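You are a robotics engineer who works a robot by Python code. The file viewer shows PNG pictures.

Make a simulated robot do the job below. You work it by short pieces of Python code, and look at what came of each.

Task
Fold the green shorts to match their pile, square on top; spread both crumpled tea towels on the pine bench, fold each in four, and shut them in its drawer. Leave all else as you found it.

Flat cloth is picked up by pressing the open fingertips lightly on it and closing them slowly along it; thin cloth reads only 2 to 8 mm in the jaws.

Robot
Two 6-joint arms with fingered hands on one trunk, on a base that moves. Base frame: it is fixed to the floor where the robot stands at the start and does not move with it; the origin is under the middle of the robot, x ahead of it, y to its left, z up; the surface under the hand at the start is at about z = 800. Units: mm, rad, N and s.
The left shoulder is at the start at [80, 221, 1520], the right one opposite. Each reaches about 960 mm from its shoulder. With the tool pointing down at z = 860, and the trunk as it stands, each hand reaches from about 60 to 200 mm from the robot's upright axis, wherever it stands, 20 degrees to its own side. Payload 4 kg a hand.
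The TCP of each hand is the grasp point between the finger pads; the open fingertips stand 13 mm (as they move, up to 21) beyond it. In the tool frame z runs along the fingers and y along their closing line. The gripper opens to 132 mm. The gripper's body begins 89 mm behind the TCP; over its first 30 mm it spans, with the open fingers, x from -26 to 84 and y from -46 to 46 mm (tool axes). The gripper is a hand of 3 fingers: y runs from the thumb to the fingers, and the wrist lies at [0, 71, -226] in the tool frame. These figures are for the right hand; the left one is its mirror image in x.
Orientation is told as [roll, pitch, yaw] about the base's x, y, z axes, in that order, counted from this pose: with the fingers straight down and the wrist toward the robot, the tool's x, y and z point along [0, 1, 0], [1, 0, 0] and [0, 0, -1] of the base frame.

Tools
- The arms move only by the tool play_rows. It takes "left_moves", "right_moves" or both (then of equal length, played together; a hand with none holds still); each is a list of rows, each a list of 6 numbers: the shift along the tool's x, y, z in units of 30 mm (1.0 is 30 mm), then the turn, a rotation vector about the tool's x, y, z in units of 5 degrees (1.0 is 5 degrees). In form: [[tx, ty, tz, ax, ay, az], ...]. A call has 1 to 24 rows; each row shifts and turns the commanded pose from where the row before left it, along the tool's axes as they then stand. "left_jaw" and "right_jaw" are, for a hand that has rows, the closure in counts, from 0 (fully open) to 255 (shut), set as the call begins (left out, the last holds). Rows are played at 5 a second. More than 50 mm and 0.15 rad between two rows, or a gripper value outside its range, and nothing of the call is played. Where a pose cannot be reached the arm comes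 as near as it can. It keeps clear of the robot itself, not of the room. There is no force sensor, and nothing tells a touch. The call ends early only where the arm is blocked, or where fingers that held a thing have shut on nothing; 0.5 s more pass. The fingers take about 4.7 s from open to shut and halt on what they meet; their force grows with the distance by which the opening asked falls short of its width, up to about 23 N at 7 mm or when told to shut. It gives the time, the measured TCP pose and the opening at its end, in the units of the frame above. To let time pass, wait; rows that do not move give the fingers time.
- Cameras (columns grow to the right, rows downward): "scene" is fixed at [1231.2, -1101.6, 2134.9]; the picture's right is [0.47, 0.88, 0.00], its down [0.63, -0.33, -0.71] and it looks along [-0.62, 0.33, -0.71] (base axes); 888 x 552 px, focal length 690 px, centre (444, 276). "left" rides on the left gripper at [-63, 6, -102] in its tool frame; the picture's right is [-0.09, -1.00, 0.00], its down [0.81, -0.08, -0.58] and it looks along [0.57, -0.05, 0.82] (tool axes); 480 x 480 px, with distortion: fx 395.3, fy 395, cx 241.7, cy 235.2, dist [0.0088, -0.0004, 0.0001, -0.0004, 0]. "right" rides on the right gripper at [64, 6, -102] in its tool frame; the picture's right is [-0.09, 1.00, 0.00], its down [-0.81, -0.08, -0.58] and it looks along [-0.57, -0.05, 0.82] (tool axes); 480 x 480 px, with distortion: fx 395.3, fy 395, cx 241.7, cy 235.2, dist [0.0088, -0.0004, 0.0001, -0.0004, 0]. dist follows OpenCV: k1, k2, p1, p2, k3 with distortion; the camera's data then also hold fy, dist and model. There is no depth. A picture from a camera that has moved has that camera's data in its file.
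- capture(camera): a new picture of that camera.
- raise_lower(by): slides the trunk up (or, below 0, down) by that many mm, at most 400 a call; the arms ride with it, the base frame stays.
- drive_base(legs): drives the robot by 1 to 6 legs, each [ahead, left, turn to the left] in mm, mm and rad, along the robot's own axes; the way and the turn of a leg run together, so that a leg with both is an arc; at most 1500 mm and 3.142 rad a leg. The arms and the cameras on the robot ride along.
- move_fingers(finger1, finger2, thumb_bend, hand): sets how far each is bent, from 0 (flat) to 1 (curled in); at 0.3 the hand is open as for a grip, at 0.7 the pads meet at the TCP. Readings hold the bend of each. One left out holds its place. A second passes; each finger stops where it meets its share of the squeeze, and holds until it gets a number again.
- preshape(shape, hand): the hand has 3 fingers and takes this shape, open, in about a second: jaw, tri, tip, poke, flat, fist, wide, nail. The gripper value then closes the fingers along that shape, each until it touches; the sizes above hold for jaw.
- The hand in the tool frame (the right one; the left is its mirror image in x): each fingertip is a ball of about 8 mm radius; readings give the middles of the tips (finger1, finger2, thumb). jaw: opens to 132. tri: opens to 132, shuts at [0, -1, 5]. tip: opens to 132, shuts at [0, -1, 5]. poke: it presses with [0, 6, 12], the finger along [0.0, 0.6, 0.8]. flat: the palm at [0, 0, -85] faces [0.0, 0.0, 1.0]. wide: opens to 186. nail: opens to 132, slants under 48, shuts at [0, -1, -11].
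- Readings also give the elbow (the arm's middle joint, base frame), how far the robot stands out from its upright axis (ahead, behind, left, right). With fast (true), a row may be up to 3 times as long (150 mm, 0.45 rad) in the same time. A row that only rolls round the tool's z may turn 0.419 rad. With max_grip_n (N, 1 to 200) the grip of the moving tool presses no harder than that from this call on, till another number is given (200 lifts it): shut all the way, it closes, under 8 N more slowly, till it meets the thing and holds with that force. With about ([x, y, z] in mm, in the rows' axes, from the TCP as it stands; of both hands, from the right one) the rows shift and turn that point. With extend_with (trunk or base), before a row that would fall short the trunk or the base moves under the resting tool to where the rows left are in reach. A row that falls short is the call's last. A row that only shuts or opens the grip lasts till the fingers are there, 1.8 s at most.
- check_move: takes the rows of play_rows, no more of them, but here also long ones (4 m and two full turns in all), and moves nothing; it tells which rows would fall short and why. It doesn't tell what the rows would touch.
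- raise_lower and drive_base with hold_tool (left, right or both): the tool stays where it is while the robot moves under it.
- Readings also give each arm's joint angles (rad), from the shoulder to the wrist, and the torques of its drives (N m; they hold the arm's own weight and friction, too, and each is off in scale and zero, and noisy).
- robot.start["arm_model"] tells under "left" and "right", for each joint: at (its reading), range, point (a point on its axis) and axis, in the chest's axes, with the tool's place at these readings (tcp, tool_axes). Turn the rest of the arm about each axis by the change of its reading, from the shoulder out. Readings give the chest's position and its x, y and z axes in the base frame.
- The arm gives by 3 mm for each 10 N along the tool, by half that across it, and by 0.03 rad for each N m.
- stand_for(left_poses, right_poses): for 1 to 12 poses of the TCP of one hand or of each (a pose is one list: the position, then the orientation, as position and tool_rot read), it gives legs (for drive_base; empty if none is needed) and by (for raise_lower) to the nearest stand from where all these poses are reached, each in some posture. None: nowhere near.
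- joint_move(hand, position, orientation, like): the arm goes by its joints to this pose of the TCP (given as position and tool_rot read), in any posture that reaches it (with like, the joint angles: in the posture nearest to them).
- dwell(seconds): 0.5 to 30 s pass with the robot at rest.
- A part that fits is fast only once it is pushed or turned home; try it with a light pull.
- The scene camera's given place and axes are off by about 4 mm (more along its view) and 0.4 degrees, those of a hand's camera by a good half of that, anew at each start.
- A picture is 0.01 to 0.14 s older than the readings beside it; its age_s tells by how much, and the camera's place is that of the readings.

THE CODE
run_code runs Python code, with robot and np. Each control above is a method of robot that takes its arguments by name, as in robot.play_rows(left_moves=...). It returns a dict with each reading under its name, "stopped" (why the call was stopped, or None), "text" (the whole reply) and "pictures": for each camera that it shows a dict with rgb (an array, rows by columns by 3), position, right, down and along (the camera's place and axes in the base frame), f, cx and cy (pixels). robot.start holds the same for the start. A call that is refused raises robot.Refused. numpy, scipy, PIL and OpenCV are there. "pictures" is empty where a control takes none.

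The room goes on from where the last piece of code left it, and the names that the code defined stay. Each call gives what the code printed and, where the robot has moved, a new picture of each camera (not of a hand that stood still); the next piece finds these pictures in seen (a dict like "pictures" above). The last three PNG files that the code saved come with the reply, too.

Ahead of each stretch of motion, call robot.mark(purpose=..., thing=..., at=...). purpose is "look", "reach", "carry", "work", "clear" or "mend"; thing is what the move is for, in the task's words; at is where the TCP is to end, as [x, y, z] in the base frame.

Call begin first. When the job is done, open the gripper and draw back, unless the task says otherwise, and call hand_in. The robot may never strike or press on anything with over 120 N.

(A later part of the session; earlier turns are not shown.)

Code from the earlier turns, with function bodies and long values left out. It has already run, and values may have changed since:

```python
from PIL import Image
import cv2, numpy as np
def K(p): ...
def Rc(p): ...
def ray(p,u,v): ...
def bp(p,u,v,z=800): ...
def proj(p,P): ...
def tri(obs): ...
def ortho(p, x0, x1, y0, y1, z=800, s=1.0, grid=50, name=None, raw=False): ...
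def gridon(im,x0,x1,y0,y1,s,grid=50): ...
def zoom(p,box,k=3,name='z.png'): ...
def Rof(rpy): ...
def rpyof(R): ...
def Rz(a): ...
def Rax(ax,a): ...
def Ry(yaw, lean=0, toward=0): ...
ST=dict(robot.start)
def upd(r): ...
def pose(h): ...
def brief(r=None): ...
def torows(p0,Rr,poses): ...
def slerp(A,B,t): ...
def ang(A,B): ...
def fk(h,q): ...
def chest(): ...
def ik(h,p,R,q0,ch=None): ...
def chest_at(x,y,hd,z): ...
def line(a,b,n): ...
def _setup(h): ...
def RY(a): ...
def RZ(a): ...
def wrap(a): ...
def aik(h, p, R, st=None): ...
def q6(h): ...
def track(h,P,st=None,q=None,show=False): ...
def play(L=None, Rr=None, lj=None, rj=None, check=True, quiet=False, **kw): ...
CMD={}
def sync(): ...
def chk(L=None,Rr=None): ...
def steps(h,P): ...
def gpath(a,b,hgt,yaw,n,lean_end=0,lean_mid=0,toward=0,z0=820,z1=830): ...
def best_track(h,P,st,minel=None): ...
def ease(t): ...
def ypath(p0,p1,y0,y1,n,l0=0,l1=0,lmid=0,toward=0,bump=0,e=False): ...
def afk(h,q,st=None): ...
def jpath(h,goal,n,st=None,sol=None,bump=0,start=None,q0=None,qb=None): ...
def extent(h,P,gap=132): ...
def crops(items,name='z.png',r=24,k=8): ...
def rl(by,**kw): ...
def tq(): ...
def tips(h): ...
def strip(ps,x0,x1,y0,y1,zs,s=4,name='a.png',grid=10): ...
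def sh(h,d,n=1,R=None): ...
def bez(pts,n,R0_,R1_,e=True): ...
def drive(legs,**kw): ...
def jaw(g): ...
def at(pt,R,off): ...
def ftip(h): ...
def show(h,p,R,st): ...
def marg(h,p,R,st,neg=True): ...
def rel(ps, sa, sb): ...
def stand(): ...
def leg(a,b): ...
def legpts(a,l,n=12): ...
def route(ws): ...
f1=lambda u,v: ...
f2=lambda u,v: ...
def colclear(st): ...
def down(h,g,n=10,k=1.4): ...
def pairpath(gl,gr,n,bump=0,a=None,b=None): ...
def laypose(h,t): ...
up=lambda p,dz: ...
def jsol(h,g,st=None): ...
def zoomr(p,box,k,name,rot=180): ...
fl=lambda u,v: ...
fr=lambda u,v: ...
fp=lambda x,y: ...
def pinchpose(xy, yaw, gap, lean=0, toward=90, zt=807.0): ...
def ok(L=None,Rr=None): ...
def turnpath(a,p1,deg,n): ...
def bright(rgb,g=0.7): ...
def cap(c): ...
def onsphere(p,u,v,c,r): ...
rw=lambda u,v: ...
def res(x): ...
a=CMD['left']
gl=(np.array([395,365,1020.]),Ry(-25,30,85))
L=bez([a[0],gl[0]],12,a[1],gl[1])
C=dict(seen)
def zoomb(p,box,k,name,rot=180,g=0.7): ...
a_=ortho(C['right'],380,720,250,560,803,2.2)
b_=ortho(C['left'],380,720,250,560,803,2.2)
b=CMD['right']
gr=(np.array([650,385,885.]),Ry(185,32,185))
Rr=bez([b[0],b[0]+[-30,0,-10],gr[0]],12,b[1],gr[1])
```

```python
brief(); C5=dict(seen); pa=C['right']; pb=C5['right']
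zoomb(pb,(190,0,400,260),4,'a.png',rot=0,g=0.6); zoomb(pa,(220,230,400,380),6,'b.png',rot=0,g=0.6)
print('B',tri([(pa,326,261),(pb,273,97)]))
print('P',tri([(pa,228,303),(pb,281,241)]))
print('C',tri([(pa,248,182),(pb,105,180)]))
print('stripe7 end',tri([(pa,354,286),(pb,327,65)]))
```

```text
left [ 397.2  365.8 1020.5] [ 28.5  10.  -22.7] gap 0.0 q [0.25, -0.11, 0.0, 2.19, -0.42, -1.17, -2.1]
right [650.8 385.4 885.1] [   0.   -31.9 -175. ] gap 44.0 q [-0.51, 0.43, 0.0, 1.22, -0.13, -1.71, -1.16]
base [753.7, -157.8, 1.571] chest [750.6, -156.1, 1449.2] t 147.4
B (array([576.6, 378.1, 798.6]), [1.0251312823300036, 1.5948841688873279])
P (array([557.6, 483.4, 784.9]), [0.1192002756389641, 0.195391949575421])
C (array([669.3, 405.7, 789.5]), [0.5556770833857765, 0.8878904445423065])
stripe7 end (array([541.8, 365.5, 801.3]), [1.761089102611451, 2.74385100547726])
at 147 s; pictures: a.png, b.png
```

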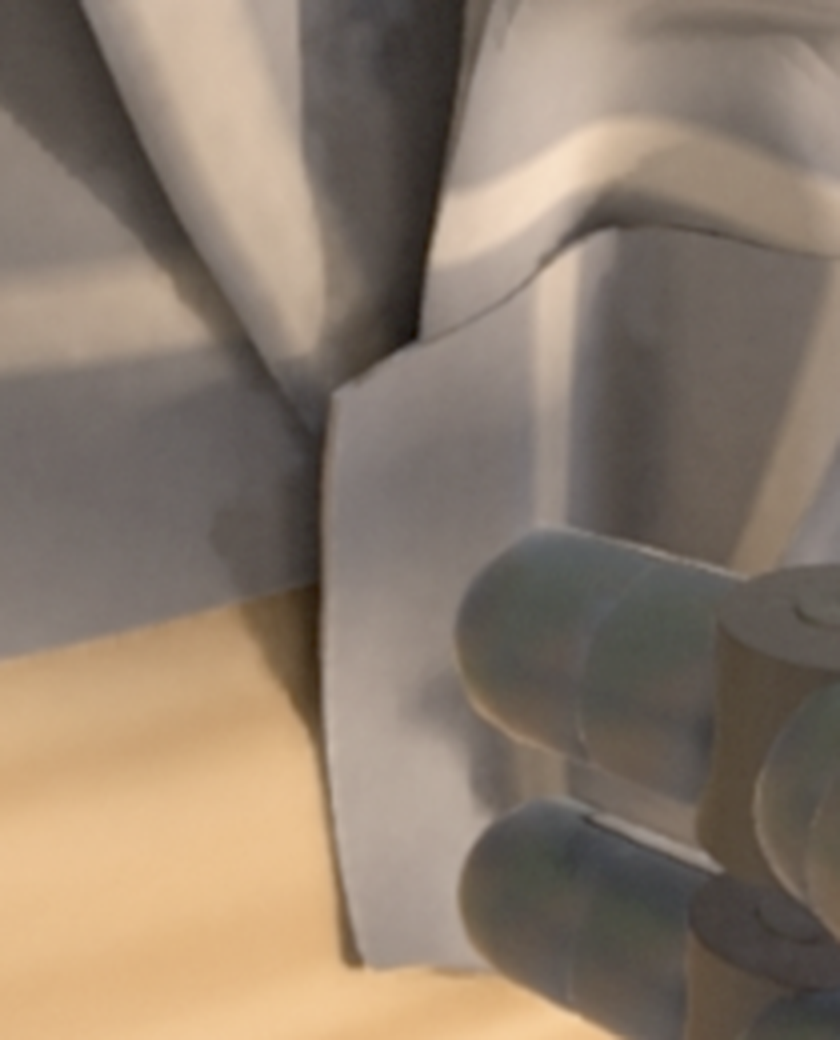

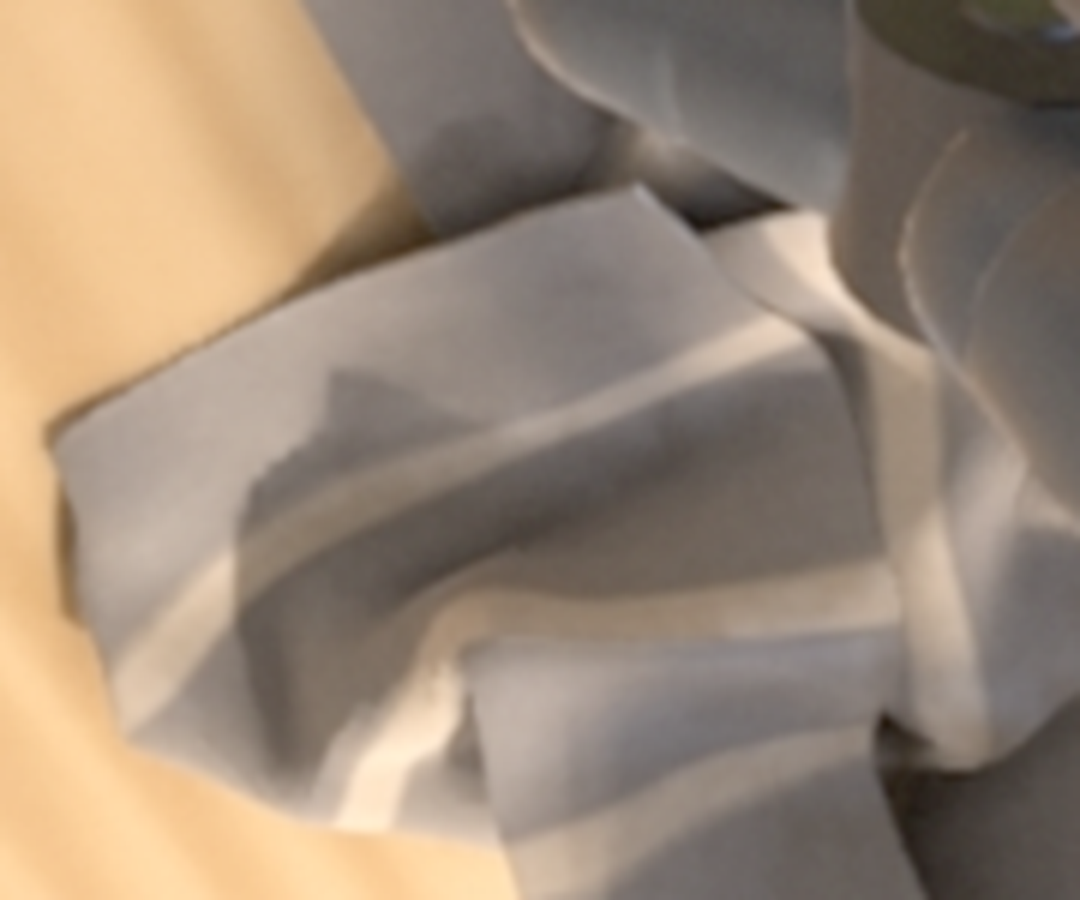

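```python
print([bp(pb,270,v,813) for v in(100,130,150,170)],bp(pa,326,261,813),bp(pa,295,270,813),'panel edge',bp(pb,250,151,802),bp(pa,290,266,802))
Rs=Ry(182,38,182); TH=[0,-30,4.3]
g1=at([612,409,813],Rs,TH); g2=at([577,409,809.5],Rs,TH)
b=CMD['right']
Rr=bez([b[0],g1[0]+[5,0,10],g1[0]+[-3,0,-3],g2[0]],12,b[1],Rs)
Rr=[(p,slerp(b[1],Rs,min(1,(i+1)/6))) for i,(p,R) in enumerate(Rr)]
print(np.array([p+R@TH for p,R in Rr])); print(track('right',Rr))
if ok(None,Rr):
    play(None,Rr); print(tips('right'))
```

```text
[array([589.8, 374.5, 813. ]), array([589.4, 389.3, 813. ]), array([589.1, 399.9, 813. ]), array([588.9, 411.2, 813. ])] [587.8 376.7 813. ] [590.4 402.7 813. ] panel edge [594.5 402.7 802. ] [587.2 407.2 802. ]
[[668.4 388.7 861.8]
 [662.4 390.9 857.1]
 [655.1 393.5 851.4]
 [646.7 396.6 844.8]
 [637.6 399.7 837.6]
 [628.  402.7 830.2]
 [618.5 405.4 823.3]
 [608.8 407.4 817.3]
 [599.1 408.5 813. ]
 [590.2 408.9 810.7]
 [582.7 409.  809.7]
 [577.  409.  809.5]]
(np.float64(0.08229314333189791), np.float64(0.08401135205488575), array([-0.6,  0.7,  0.5, -0. , -1.3, -1. ]))
left [ 397.   365.7 1020.3] [ 28.5  10.  -22.7] gap 0.0 q [0.25, -0.12, 0.0, 2.19, -0.42, -1.17, -2.1]
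right [556.8 408.8 832.2] [   0.2  -37.9 -178.3] gap 42.7 q [-0.6, 0.72, 0.0, 0.55, -0.03, -1.29, -1.0]
base [753.7, -157.8, 1.571] chest [750.2, -156.2, 1449.3] t 150.3
right err [0.8 0.5 0.8] ang 0.005
[[530.3 396.  846.7]
 [529.1 419.9 846.5]
 [577.7 408.5 810.5]]
at 150 s; pictures: scene, right
```

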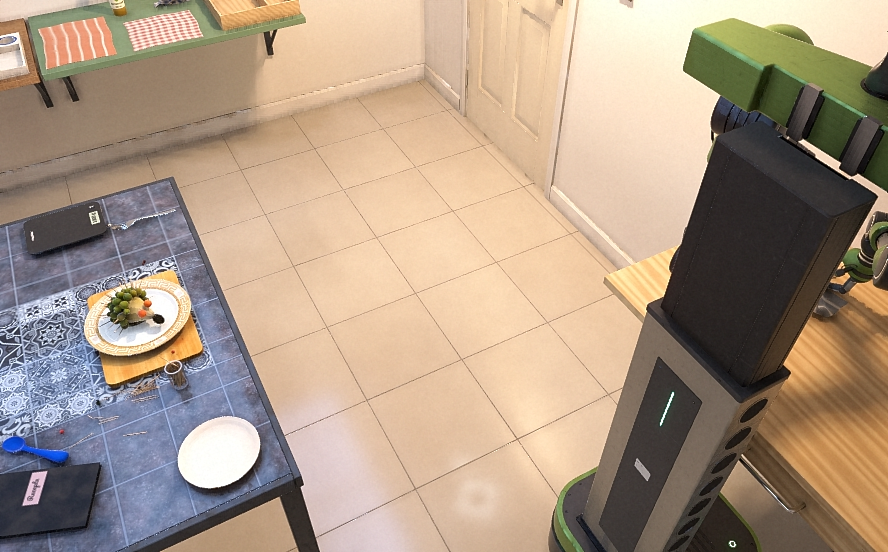

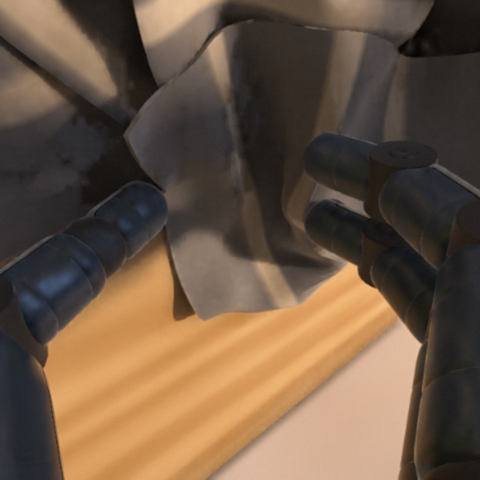

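```python
th=np.array([577,407,809.5])
Rr=[at(th,Ry(182,38+(13-38)*ease((i+1)/5),182),TH) for i in range(5)]
if ok(None,Rr):
    robot.mark(purpose='work',thing='striped tea towel',at=[570,407,816])
    play(None,Rr,quiet=True); print(tips('right')); pc=cap('right')
    R_=Rr[-1][1]
    Rr=[at(th+[-3*(i+1)/7,0,0],R_,[0,-30+21*min(1,(i+1)/7),4.3]) for i in range(8)]
    play(None,Rr,rj=255); print(ST['right_fingertips']); Image.fromarray(bright(pc['rgb'])).save('a.png')
```

```text
right hand would fall short: row 3, 4, 5 (row 3: the arm is stretched; short by 4.0 mm and 0.105 rad; the last pose is in reach with the trunk moved by -100.0 mm; with extend_with the robot looks for a place from which the rows ar
at 150 s; pictures: scene
```

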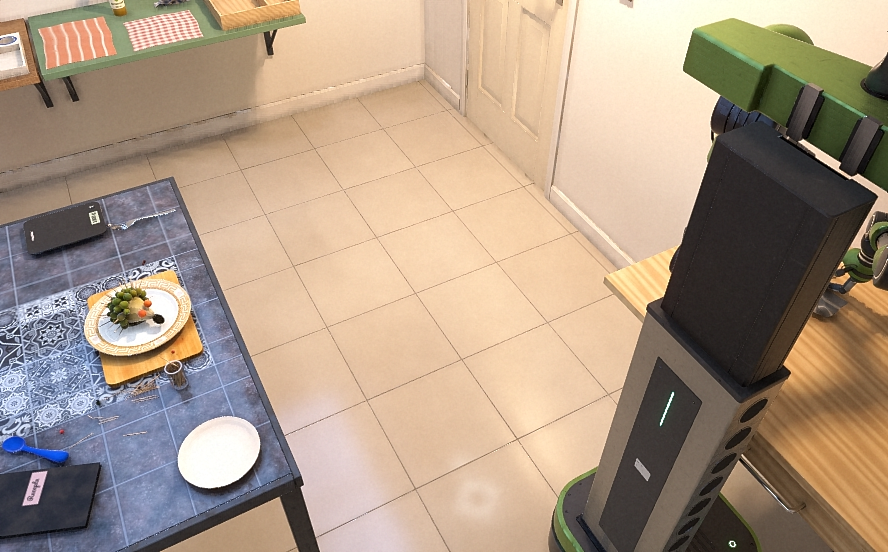

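```python
robot.mark(purpose='work',thing='striped tea towel',at=[570,407,816])
rl(-90,hold_tool='both'); brief(); print({h:pose(h)[0]-CMD[h][0] for h in CMD}); sync()
Rr=[at(th,Ry(182,38+(13-38)*ease((i+1)/5),182),TH) for i in range(5)]
if ok(None,Rr):
    play(None,Rr,quiet=True); print(tips('right')); pc=cap('right')
    R_=Rr[-1][1]
    Rr=[at(th+[-3*(i+1)/7,0,0],R_,[0,-30+21*min(1,(i+1)/7),4.3]) for i in range(8)]
    play(None,Rr,rj=255); print(ST['right_fingertips']); Image.fromarray(bright(pc['rgb'])).save('a.png')
```

```text
left [ 396.9  365.2 1021.5] [ 28.6  10.  -22.7] gap 0.0 q [0.25, 0.02, 0.0, 2.35, -0.39, -1.44, -2.22]
right [556.4 408.6 832.9] [   0.2  -37.9 -178.3] gap 44.0 q [-0.6, 0.61, 0.0, 1.0, -0.03, -1.64, -1.01]
base [753.7, -157.8, 1.571] chest [750.2, -156.1, 1361.1] t 152.2
{'left': array([1.9, 0.2, 1.5]), 'right': array([0.4, 0.3, 1.5])}
[[517.4 393.3 824. ]
 [516.1 417.1 823.8]
 [576.6 407.5 810.4]]
left [ 397.   365.1 1020.8] [ 28.5  10.  -22.7] gap 0.0 q [0.25, 0.02, 0.0, 2.35, -0.39, -1.45, -2.22]
right [564.8 407.  816.8] [  -0.1  -13.4 -177.6] gap 0.0 q [-0.72, 0.87, 0.0, 0.55, -0.36, -1.7, -0.89]
base [753.7, -157.8, 1.571] chest [749.9, -156.6, 1359.1] t 156.2
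right err [-1.   0.3  1.1] ang 0.010
[[12.6, 10.0, 7.0], [-11.7, 9.2, 6.1], [-0.3, -7.4, 4.1]]
at 156 s; pictures: scene, right, a.png
```

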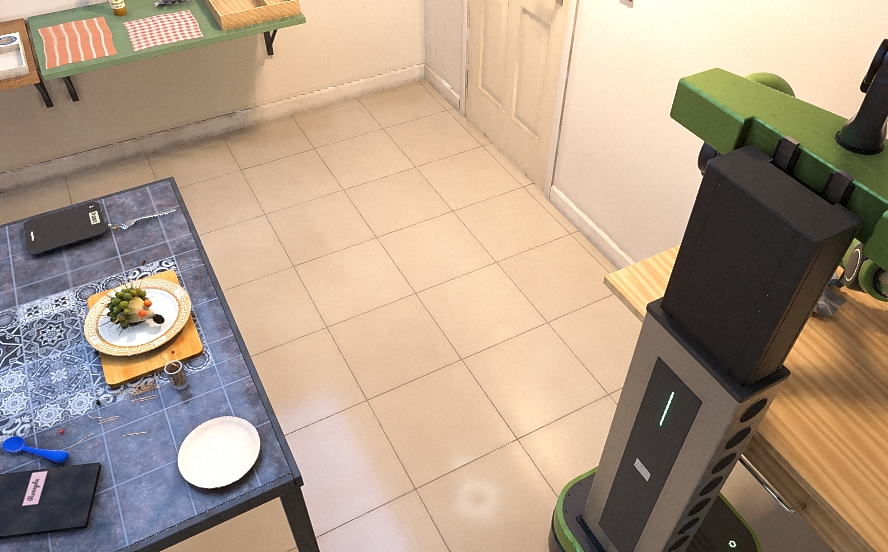

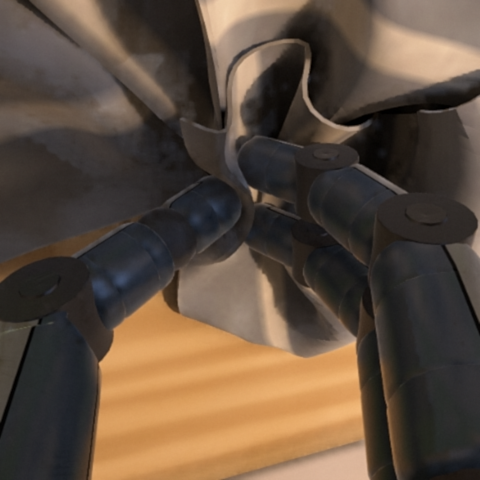

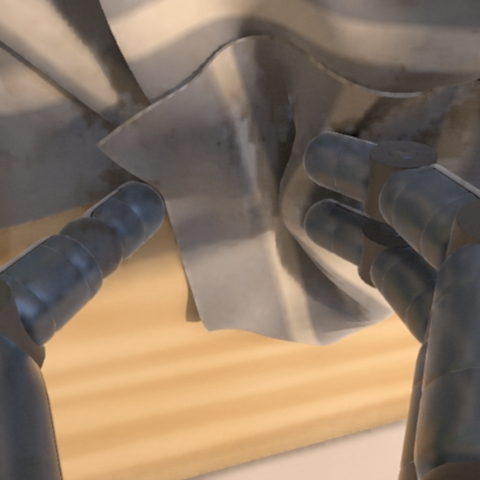

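```python
a=CMD['left'];b=CMD['right']
gl=(np.array([400,400,1080.]),Ry(-22,32,90)); gr=(np.array([675,400,1080.]),Ry(198,32,90))
L=bez([a[0],gl[0]],16,a[1],gl[1]); Rr=bez([b[0],b[0]+[15,0,120],gr[0]],16,b[1],gr[1])
print([round(np.linalg.norm(x[0]-y[0])) for x,y in zip(L,Rr)],track('left',L),track('right',Rr))
if ok(L,Rr):
    robot.mark(purpose='carry',thing='striped tea towel',at=gr[0].tolist())
    play(L,Rr)
```

```text
[264, 257, 250, 244, 238, 233, 230, 230, 232, 236, 242, 249, 256, 263, 270, 275] (np.float64(0.224900857772242), np.float64(0.014759893838016555), array([ 0.2,  0.2,  2.3, -0.5, -1.6, -2.2])) (np.float64(-0.0624850043178804), np.float64(0.1163916063224808), array([-0.8,  0.5,  1.8, -1.2, -2. , -1.6]))
right hand would fall short: row 8, 9, 10, 11 (row 8: joint 5 at its end (1 is at the shoulder); short by 20.0 mm and 0.035 rad; another posture of the arm reaches the last pose; with extend_with the robot looks for a place from w
at 157 s; pictures: scene
```

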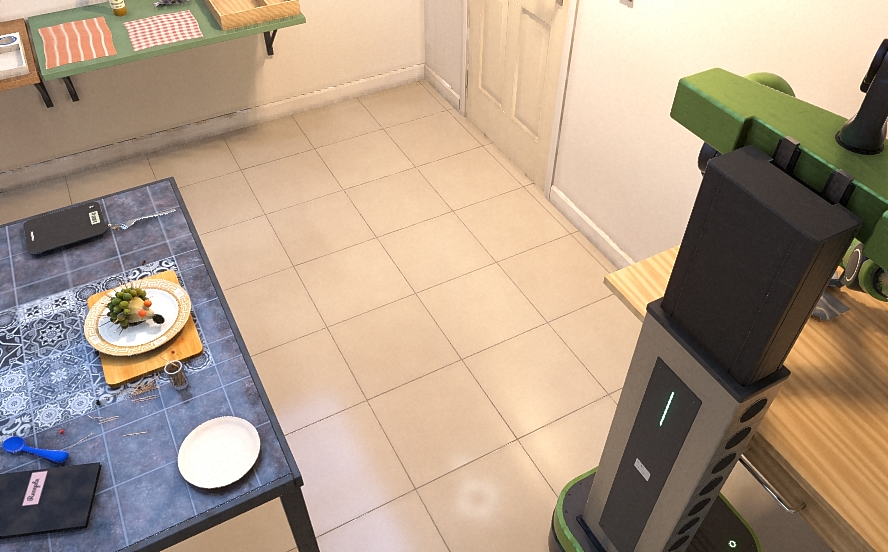

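```python
gl=(np.array([612,450,1140.]),Ry(-22,38,90)); gr=(np.array([890,450,1140.]),Ry(205,38,90))
L=bez([a[0],a[0]+[10,10,60],gl[0]],20,a[1],gl[1]); Rr=bez([b[0],b[0]+[70,10,130],gr[0]],20,b[1],gr[1])
Rr=[(p,slerp(b[1],gr[1],min(1,(i+1)/14))) for i,(p,R) in enumerate(Rr)]
print([round(np.linalg.norm(x[0]-y[0])) for x,y in zip(L,Rr)],track('left',L),track('right',Rr))
if ok(L,Rr):
    robot.mark(purpose='carry',thing='striped tea towel',at=[890,450,1300])
    play(L,Rr,quiet=True); rl(170); brief()
```

```text
[269, 268, 266, 262, 259, 255, 252, 249, 247, 246, 246, 248, 250, 254, 258, 262, 266, 271, 275, 278] (np.float64(0.18605883606696194), np.float64(0.04529035545130729), array([-0.4,  0.4,  2.2, -0.9, -1.8, -1.9])) (np.float64(0.07629741170517357), np.float64(0.14794955929679987), array([-0.4,  0.4,  2.2, -0.9, -1.7, -2. ]))
left [ 611.8  451.5 1308.7] [ 35.8  13.1 -17.5] gap 0.0 q [-0.38, 0.41, 0.0, 2.18, -0.95, -1.76, -1.95]
right [ 892.4  450.9 1307.3] [ -35.3   14.9 -159.8] gap 0.0 q [-0.38, 0.39, 0.0, 2.2, -0.93, -1.72, -1.98]
base [753.7, -157.8, 1.571] chest [751.7, -154.9, 1529.0] t 165.1
at 165 s; pictures: scene, right, left
```

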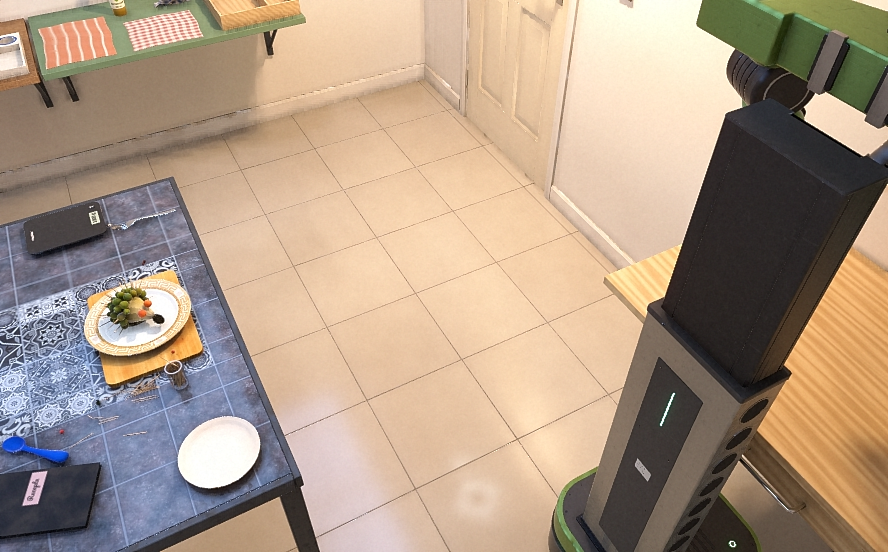

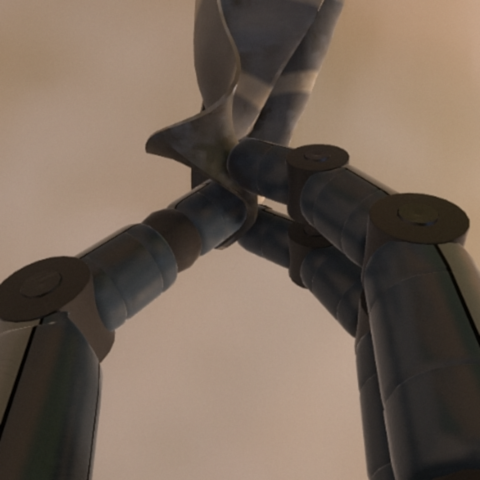

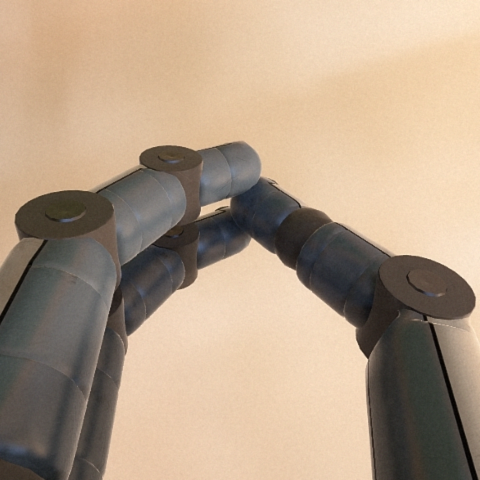

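```python
CAM={'left':(np.array([-63,6,-102.]),np.array([[-0.09,-1,0],[0.81,-0.08,-0.58],[0.57,-0.05,0.82]])),'right':(np.array([64,6,-102.]),np.array([[-0.09,1,0],[-0.81,-0.08,-0.58],[-0.57,-0.05,0.82]]))}
def simcam(h,ps):
    c,M=CAM[h]; U,_,V=np.linalg.svd(M); M=U@V; W=M@ps[1].T
    return dict(position=ps[0]+ps[1]@c,right=W[0],down=W[1],along=W[2],f=395.3,fy=395.,cx=241.7,cy=235.2,dist=np.zeros(5))
a=CMD['left']
for p,yw,l,tw in[((560,330,1060),-64,50,22),((570,320,1060),-60,48,24),((580,340,1060),-58,46,25)]:
    gl=(np.array(p,float),Ry(yw,l,tw)); L=bez([a[0],gl[0]],14,a[1],gl[1])
    print(track('left',L),proj(simcam('left',gl),[[892,455,z] for z in(1300,1100,950,800)]).round().tolist())
    if ok(L):
        robot.mark(purpose='mend',thing='striped tea towel',at=list(p)); play(L,lj=jaw(90)); break
```

```text
(np.float64(0.2032472217100989), np.float64(0.14226845486572615), array([ 0.3, -0.2,  2.1,  0.7, -1.1, -2.8])) [[177.0, 460.0], [200.0, 285.0], [217.0, 162.0], [233.0, 45.0]]
left [ 560.3  330.6 1059.7] [ 50.3  -3.  -65.4] gap 90.2 q [0.35, -0.22, 0.0, 2.06, 0.67, -1.05, -2.8]
right [ 892.1  450.6 1307.9] [ -35.4   14.9 -159.8] gap 0.0 q [-0.37, 0.39, 0.0, 2.19, -0.93, -1.72, -1.98]
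base [753.7, -157.8, 1.571] chest [750.9, -156.1, 1529.1] t 171.5
left err [ 0.3  0.6 -0.3] ang 0.007
at 172 s; pictures: scene, left
```

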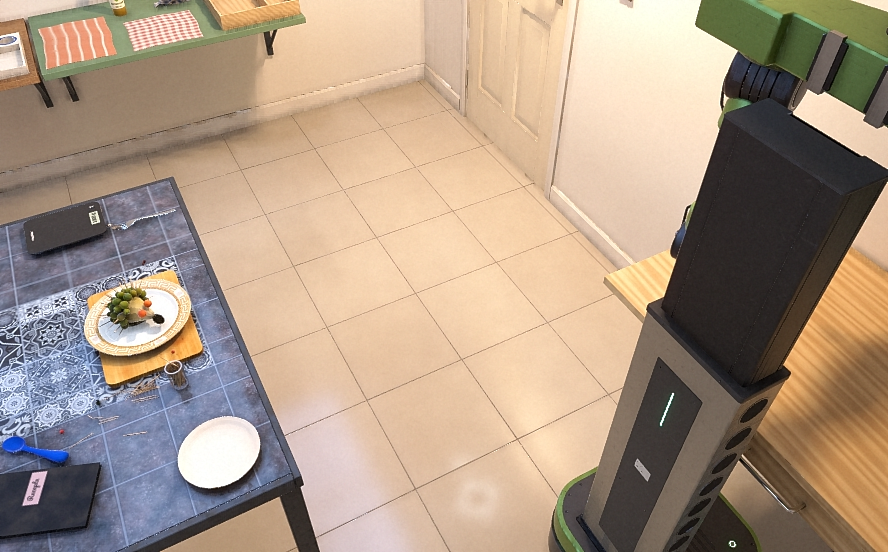

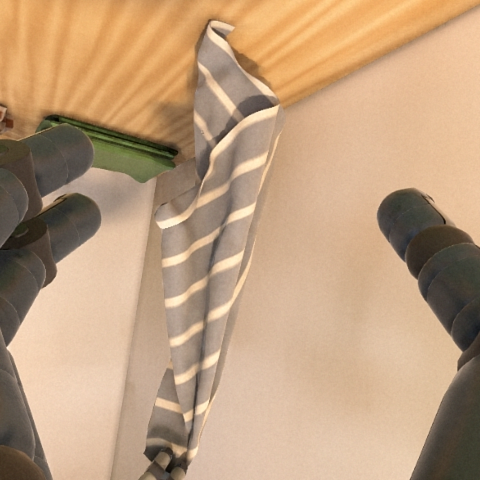

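```python
H4=cap('left'); zoomb(H4,(120,0,320,480),3,'a.png',g=1.0); zoomb(H4,(135,90,295,290),6,'b.png',g=1.0)
Bp=tips('right').mean(0); print(Bp,proj(H4,Bp))
```

```text
[ 889.2  451.9 1303.9] [[171.9 465.8]]
at 172 s; pictures: a.png, b.png
```

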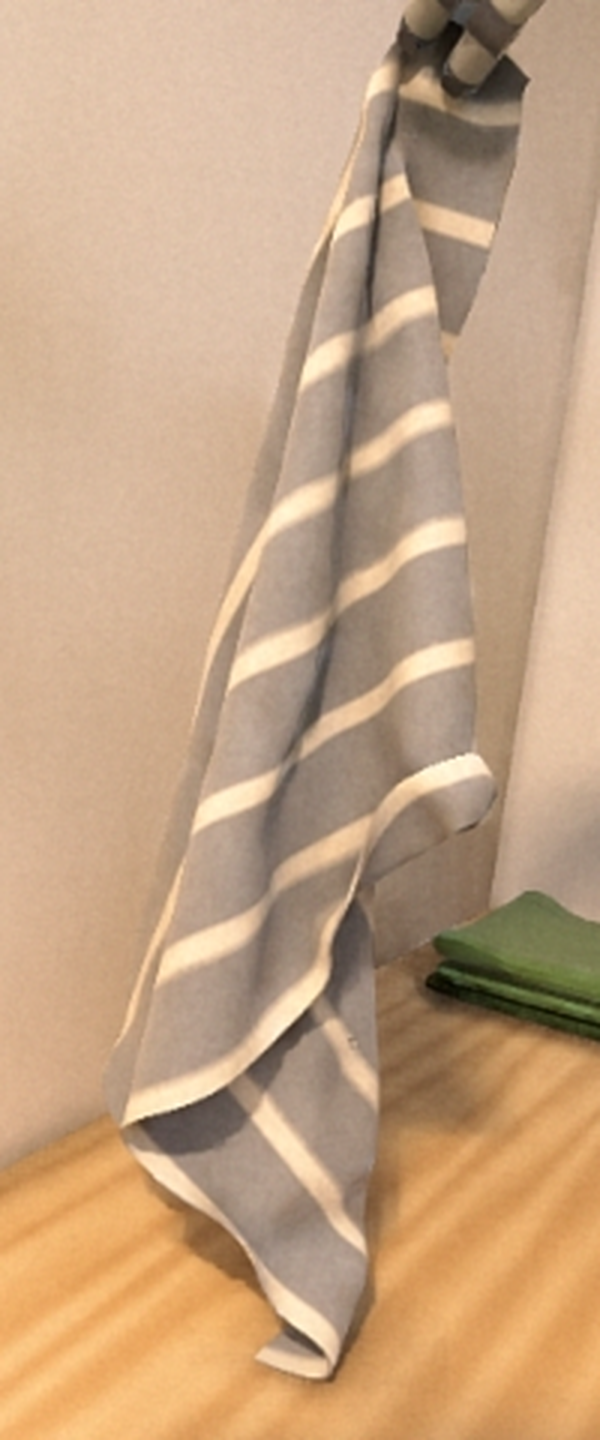

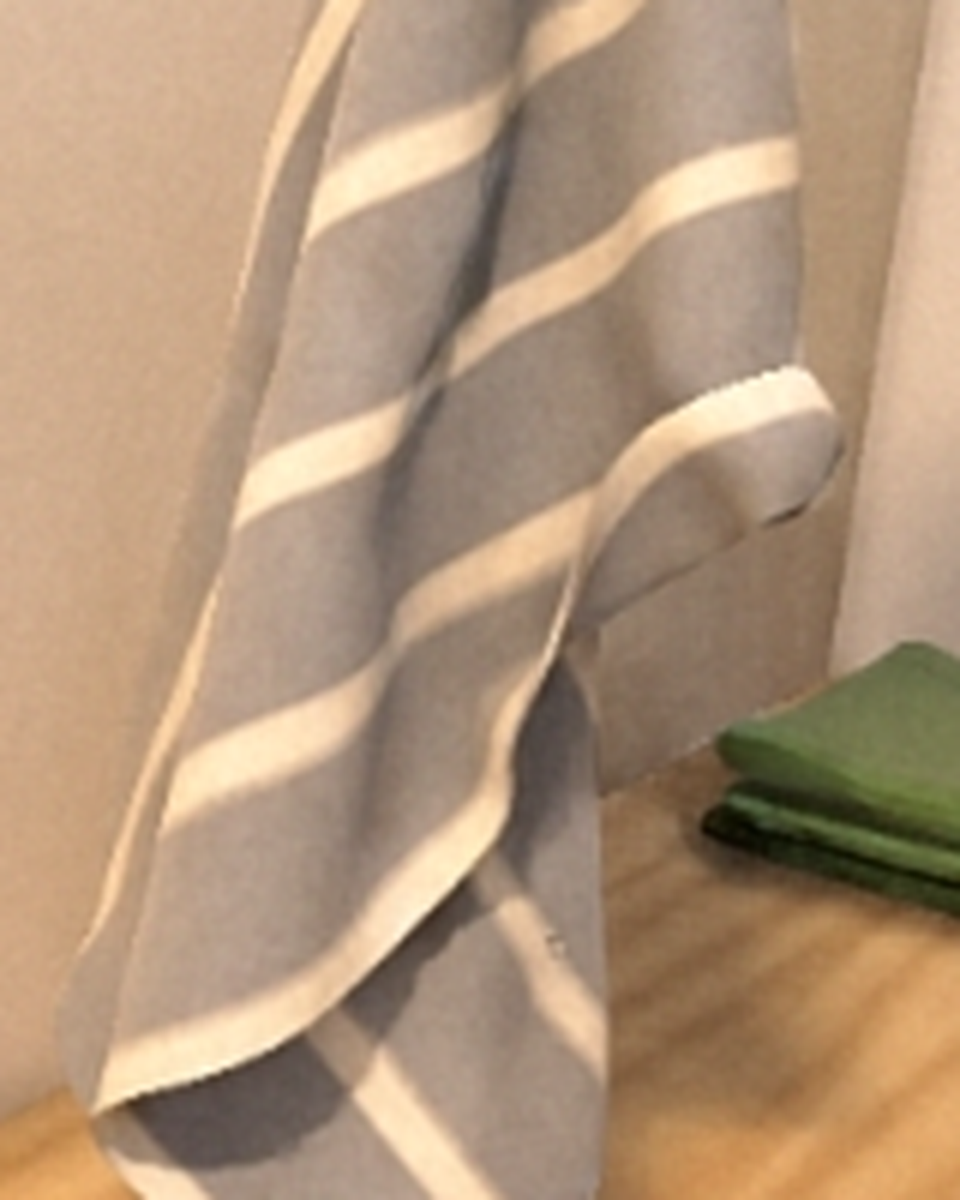

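```python
print('tail',bp(H4,233,28,805),bp(H4,210,21,802))
a=CMD['left'];b=CMD['right']
gl=(np.array([680,300,1090.]),Ry(-45,0,0)); gr=(np.array([1170,430,1150.]),Ry(205,30,90))
L=bez([a[0],gl[0]],14,a[1],gl[1]); Rr=bez([b[0],b[0]+[120,0,-40],gr[0]],14,b[1],gr[1]); print(track('left',L),track('right',Rr))
if ok(L,Rr):
    robot.mark(purpose='mend',thing='striped tea towel',at=[740,380,815])
    play(L,Rr,lj=jaw(60),quiet=True); rl(-130); brief()
```

```text
tail [853.8 440.2 805. ] [863.6 415.2 802. ]
(np.float64(0.1404076078208918), np.float64(0.1280495140018567), array([-0.5,  0.1,  2. , -0.7, -1.9, -2.1])) (np.float64(0.29489132056694456), np.float64(0.06878692720028805), array([ 0.3,  0.1,  2. , -0.4, -1.2, -2.2]))
left [680.8 300.6 960.1] [ -0.1   0.  -44.8] gap 60.2 q [-0.55, 0.1, 0.0, 2.05, -0.71, -1.87, -2.12]
right [1171.7  431.  1017.7] [ -27.8   12.1 -157.9] gap 0.0 q [0.35, 0.14, 0.0, 2.04, -0.36, -1.22, -2.23]
base [753.7, -157.8, 1.571] chest [752.7, -156.6, 1399.6] t 177.8
at 178 s; pictures: scene, right, left
```

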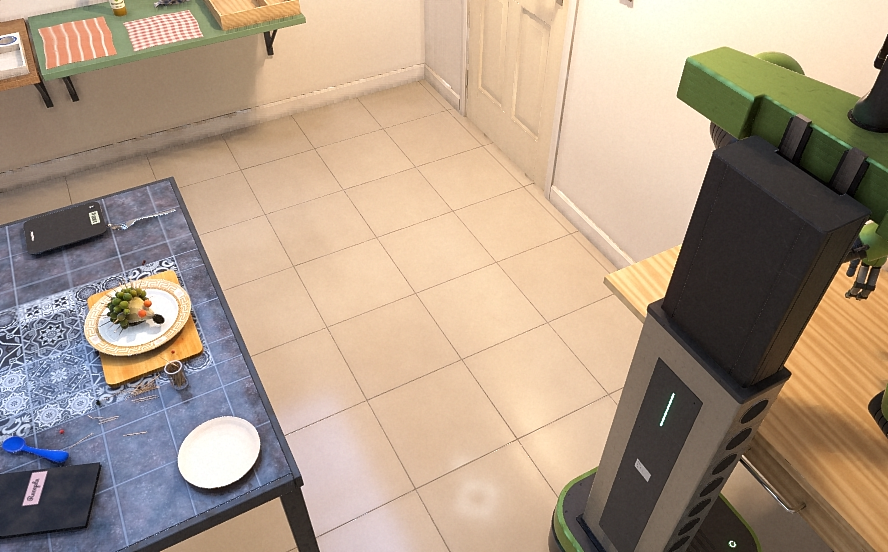

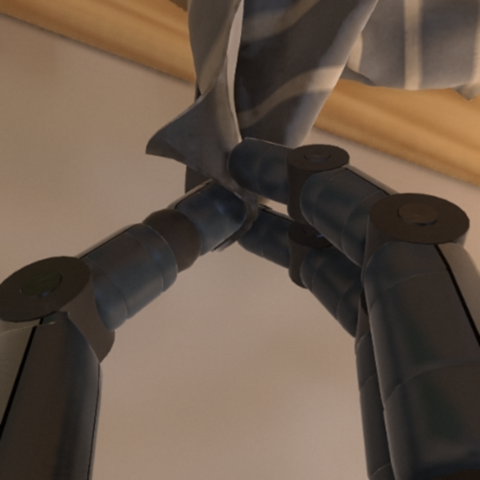

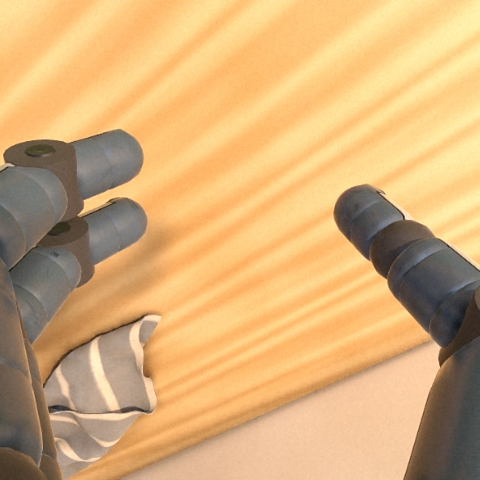

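```python
robot.mark(purpose='mend',thing='striped tea towel',at=[870,310,960])
drive(route([(940,-150,90)]),hold_tool='right')
```

```text
[   9.6 -187.3   -0. ] clear 92 ymin -159
left [866.9 309.9 959.7] [ -0.1   0.  -44.7] gap 60.2 q [-0.55, 0.1, 0.0, 2.05, -0.71, -1.87, -2.12]
right [1170.1  431.9 1016.8] [ -27.8   12.1 -157.9] gap 0.0 q [-0.14, 0.07, 0.0, 2.13, -0.73, -1.45, -1.88]
base [938.4, -151.8, 1.576] chest [939.7, -147.1, 1399.6] t 182.2
at 182 s; pictures: scene, left
```

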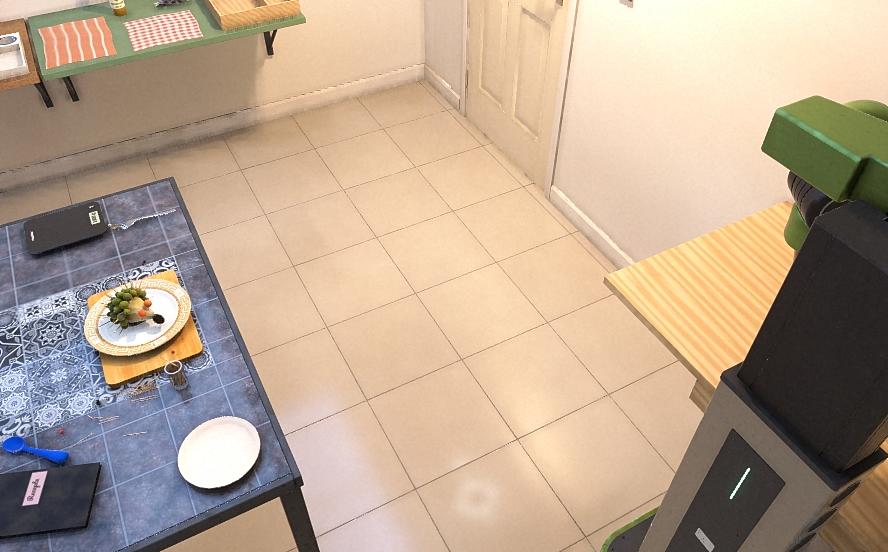

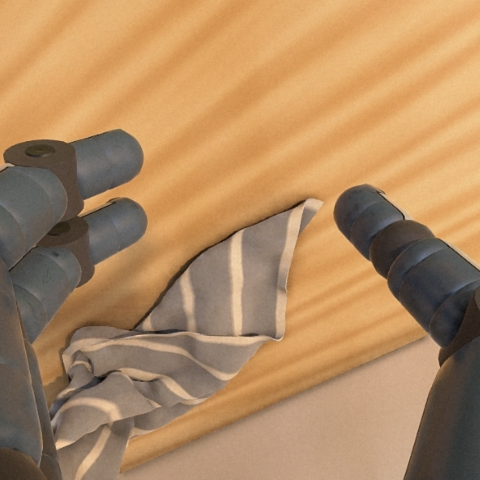

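```python
C=dict(seen); zoomb(C['left'],(30,180,340,480),4,'a.png',g=1.0)
ortho(C['left'],820,1250,300,620,803,2.6,name='b.png');
```

```text
at 182 s; pictures: a.png, b.png
```

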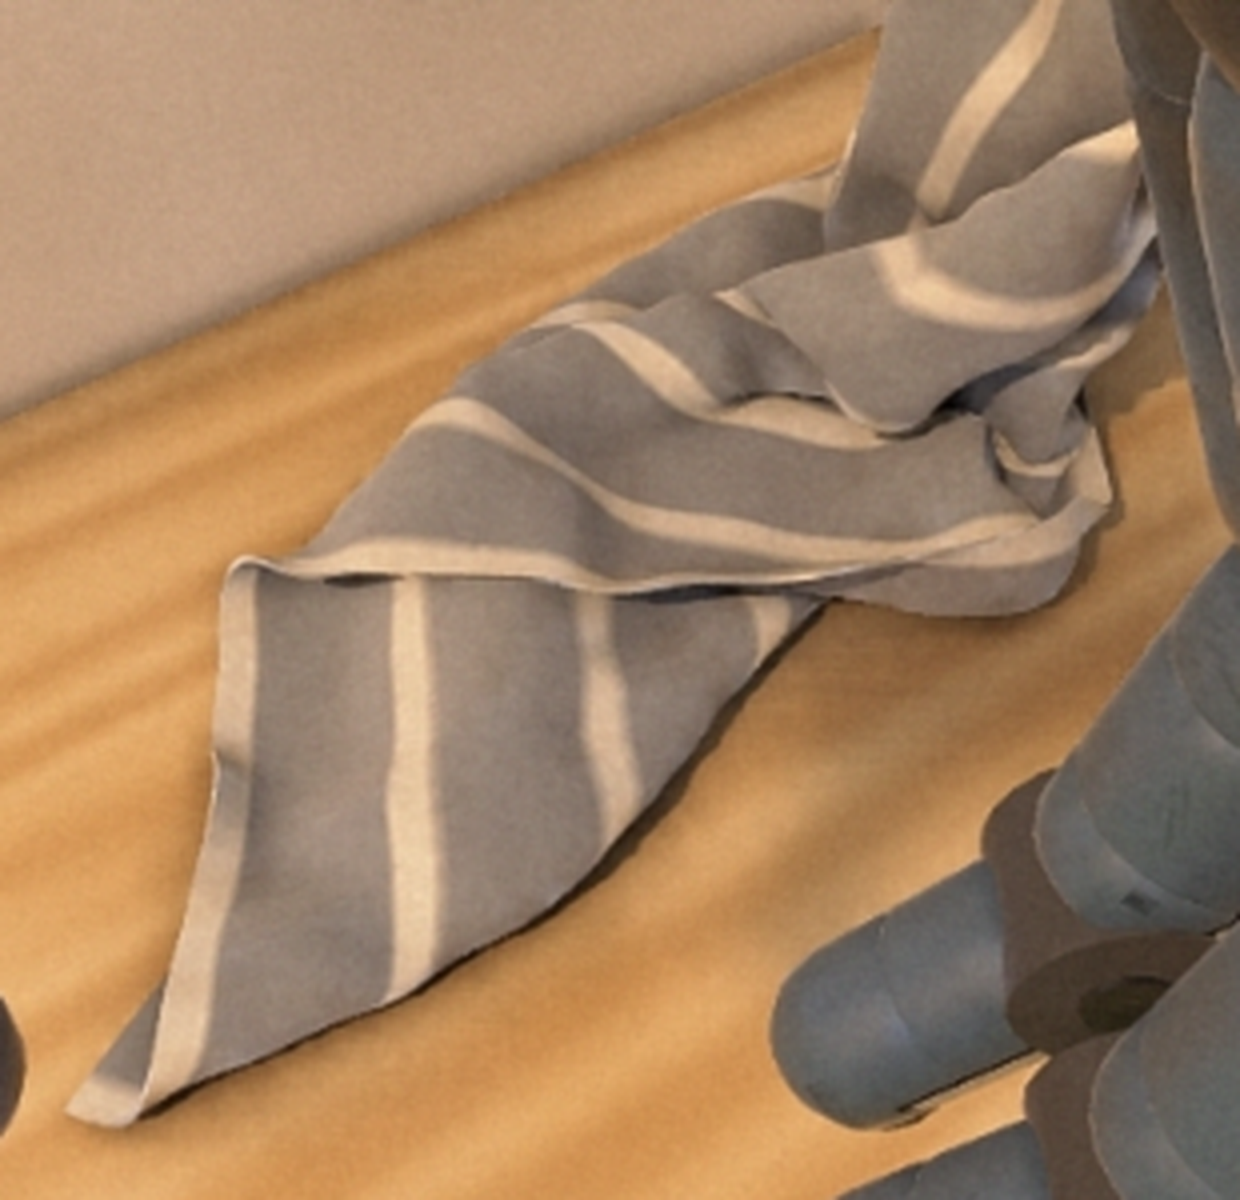

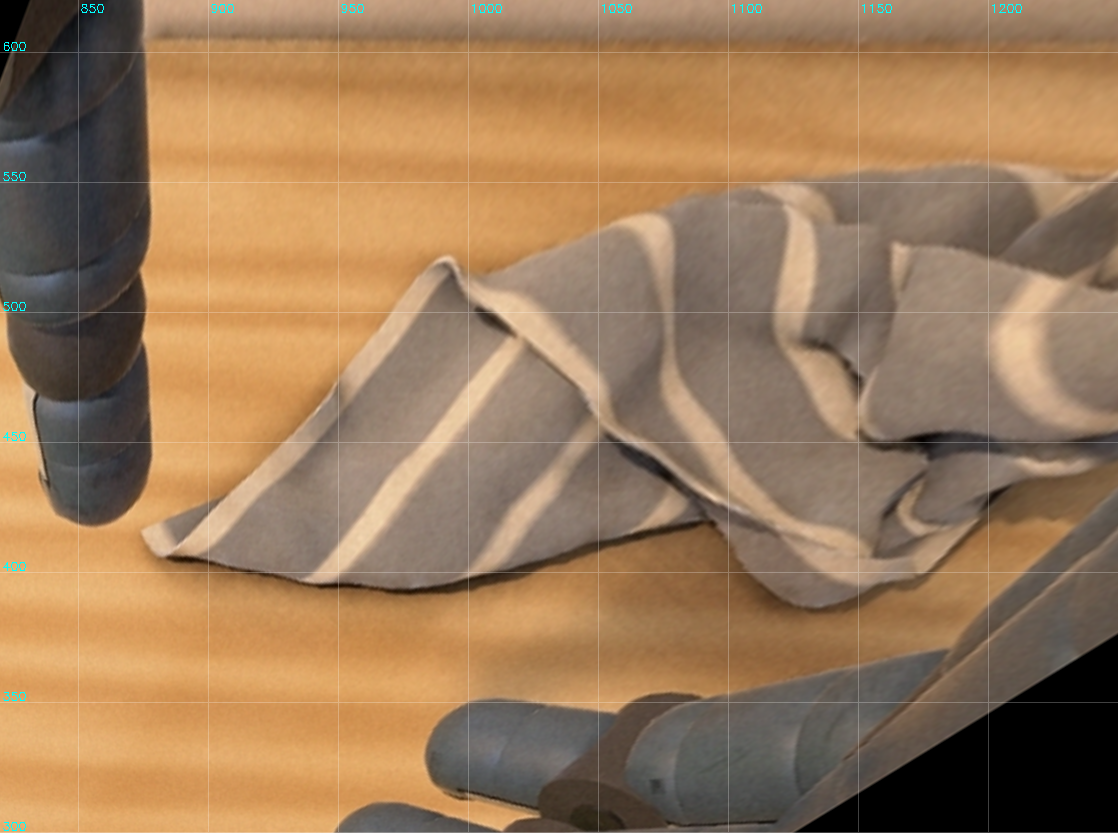

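```python
def pinch(h,g,gap,n=10,k=1.5,mark=None,close=True):
    P=down(h,g,n,k); a=(P,None) if h=='left' else (None,P)
    print(track(h,P),steps(h,P))
    if not ok(*a): return False
    play(*a,**{h[0]+'j':jaw(gap)},quiet=not close==False); print('touch err',pose(h)[0]-g[0])
    if close:
        P=sh(h,[0,0,-0.5],3); play(*((P,None) if h=='left' else (None,P)),**{h[0]+'j':255}); print(ST[h+'_fingertips'])
    return True
g=pinchpose((917,416),8,42)
robot.mark(purpose='mend',thing='striped tea towel',at=g[0].tolist())
pinch('left',g,42,12)
```

```text
(np.float64(-0.014710064031376202), np.float64(0.16950561119468088), array([-0.5,  0.5,  1. , -0.6, -1.9, -1. ])) (np.float64(26.884847359464505), np.float64(0.1454719446720353))
left hand would fall short: row 6 (row 6: joint 5 at its end (1 is at the shoulder); short by 16.0 mm and 0.087 rad; another posture of the arm reaches the last pose; with extend_with the robot looks for a place from which the row
at 182 s; pictures: scene
```

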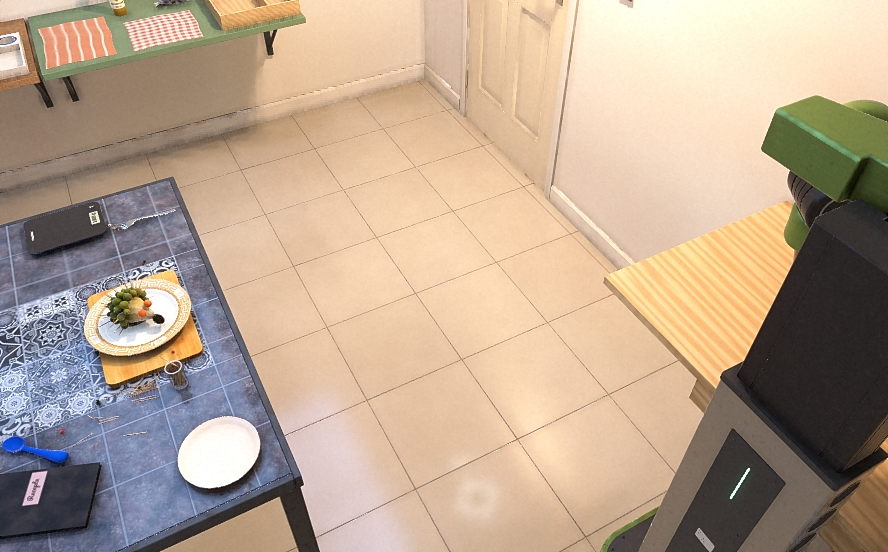

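```python
def down(h,g,n=10,k=1.4,kr=1.12):
    a=CMD[h]; P=[]
    for i in range(1,n+1):
        t=i/n; s=0.5-0.5*np.cos(np.pi*t); s=1-(1-s)**1.15; sx=ease(min(1,t*k))
        p=a[0]+(g[0]-a[0])*np.array([sx,sx,s]); P.append((p,slerp(a[1],g[1],min(1,t*kr))))
    return P
g=pinchpose((917,416),2,42)
pinch('left',g,42,12)
```

```text
(np.float64(0.0955731813476346), np.float64(0.13421402285206674), array([-0.5,  0.5,  1. , -0.6, -1.9, -1.1])) (np.float64(26.88046627945125), np.float64(0.07606716383980029))
touch err [0.6 0.7 4.1]
left [918.6 418.  816. ] [ 0.1 -0.9  2.1] gap 0.0 q [-0.5, 0.51, 0.0, 1.04, -0.6, -1.87, -1.12]
right [1169.8  431.6 1017.1] [ -27.8   12.1 -157.8] gap 0.0 q [-0.14, 0.07, 0.0, 2.13, -0.73, -1.45, -1.88]
base [938.2, -151.8, 1.576] chest [939.5, -147.3, 1399.6] t 188.3
left err [1.2 2.  4.8] ang 0.005
[[-11.6, 9.0, 5.5], [11.2, 8.1, 5.6], [-0.4, -3.4, 4.0]]
at 188 s; pictures: scene, left
```

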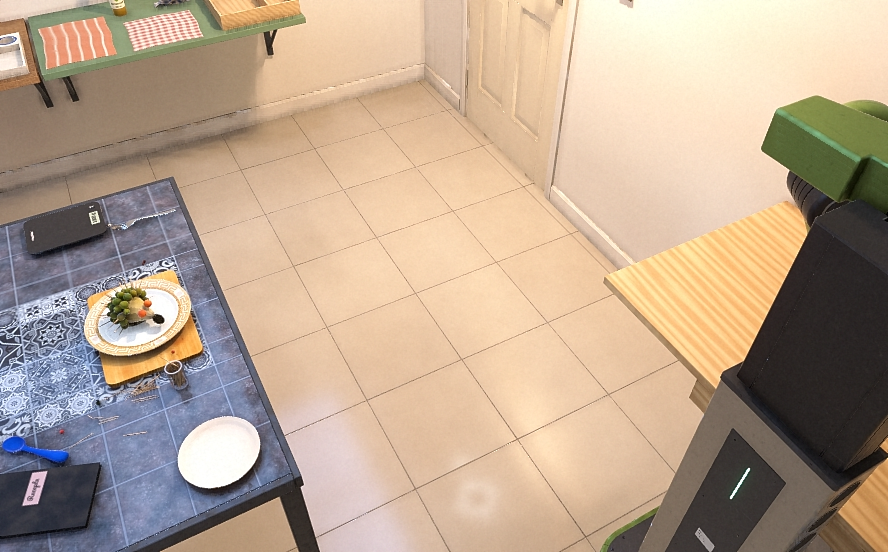

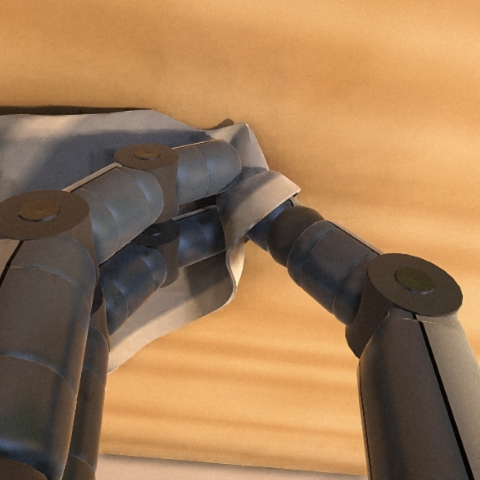

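```python
a=CMD['left'];b=CMD['right']
gl=(np.array([725,420,1050.]),Ry(-55,12,80)); gr=(np.array([1165,420,1050.]),Ry(235,12,100))
L=bez([a[0],a[0]+[-30,0,130],gl[0]],18,a[1],gl[1]); Rr=bez([b[0],gr[0]],18,b[1],gr[1])
L=[(p,slerp(a[1],gl[1],min(1,(i+1)/11))) for i,(p,R) in enumerate(L)]
print([round(np.linalg.norm(x[0]-y[0])) for x,y in zip(L,Rr)],track('left',L),track('right',Rr))
if ok(L,Rr):
    robot.mark(purpose='work',thing='striped tea towel',at=[725,420,1180])
    play(L,Rr,quiet=True); rl(130); brief()
```

```text
[323, 319, 316, 314, 313, 315, 319, 326, 335, 346, 358, 372, 385, 398, 411, 422, 432, 440] (np.float64(0.16462936386480398), np.float64(0.12071496078341015), array([-0.1,  0.2,  2.1, -0.4, -1.6, -2.6])) (np.float64(0.4154369216804672), np.float64(0.04117460302821829), array([-0.1,  0.2,  2.1, -0.4, -1.6, -2.6]))
left [ 724.3  420.1 1178.8] [  8.7   8.6 -54.3] gap 0.0 q [-0.1, 0.22, 0.0, 2.14, -0.42, -1.59, -2.55]
right [1165.8  419.8 1178.5] [  -8.5    8.5 -125.7] gap 0.0 q [-0.07, 0.22, 0.0, 2.15, -0.4, -1.58, -2.58]
base [938.2, -151.8, 1.576] chest [938.5, -146.7, 1529.4] t 195.5
at 196 s; pictures: scene, right, left
```

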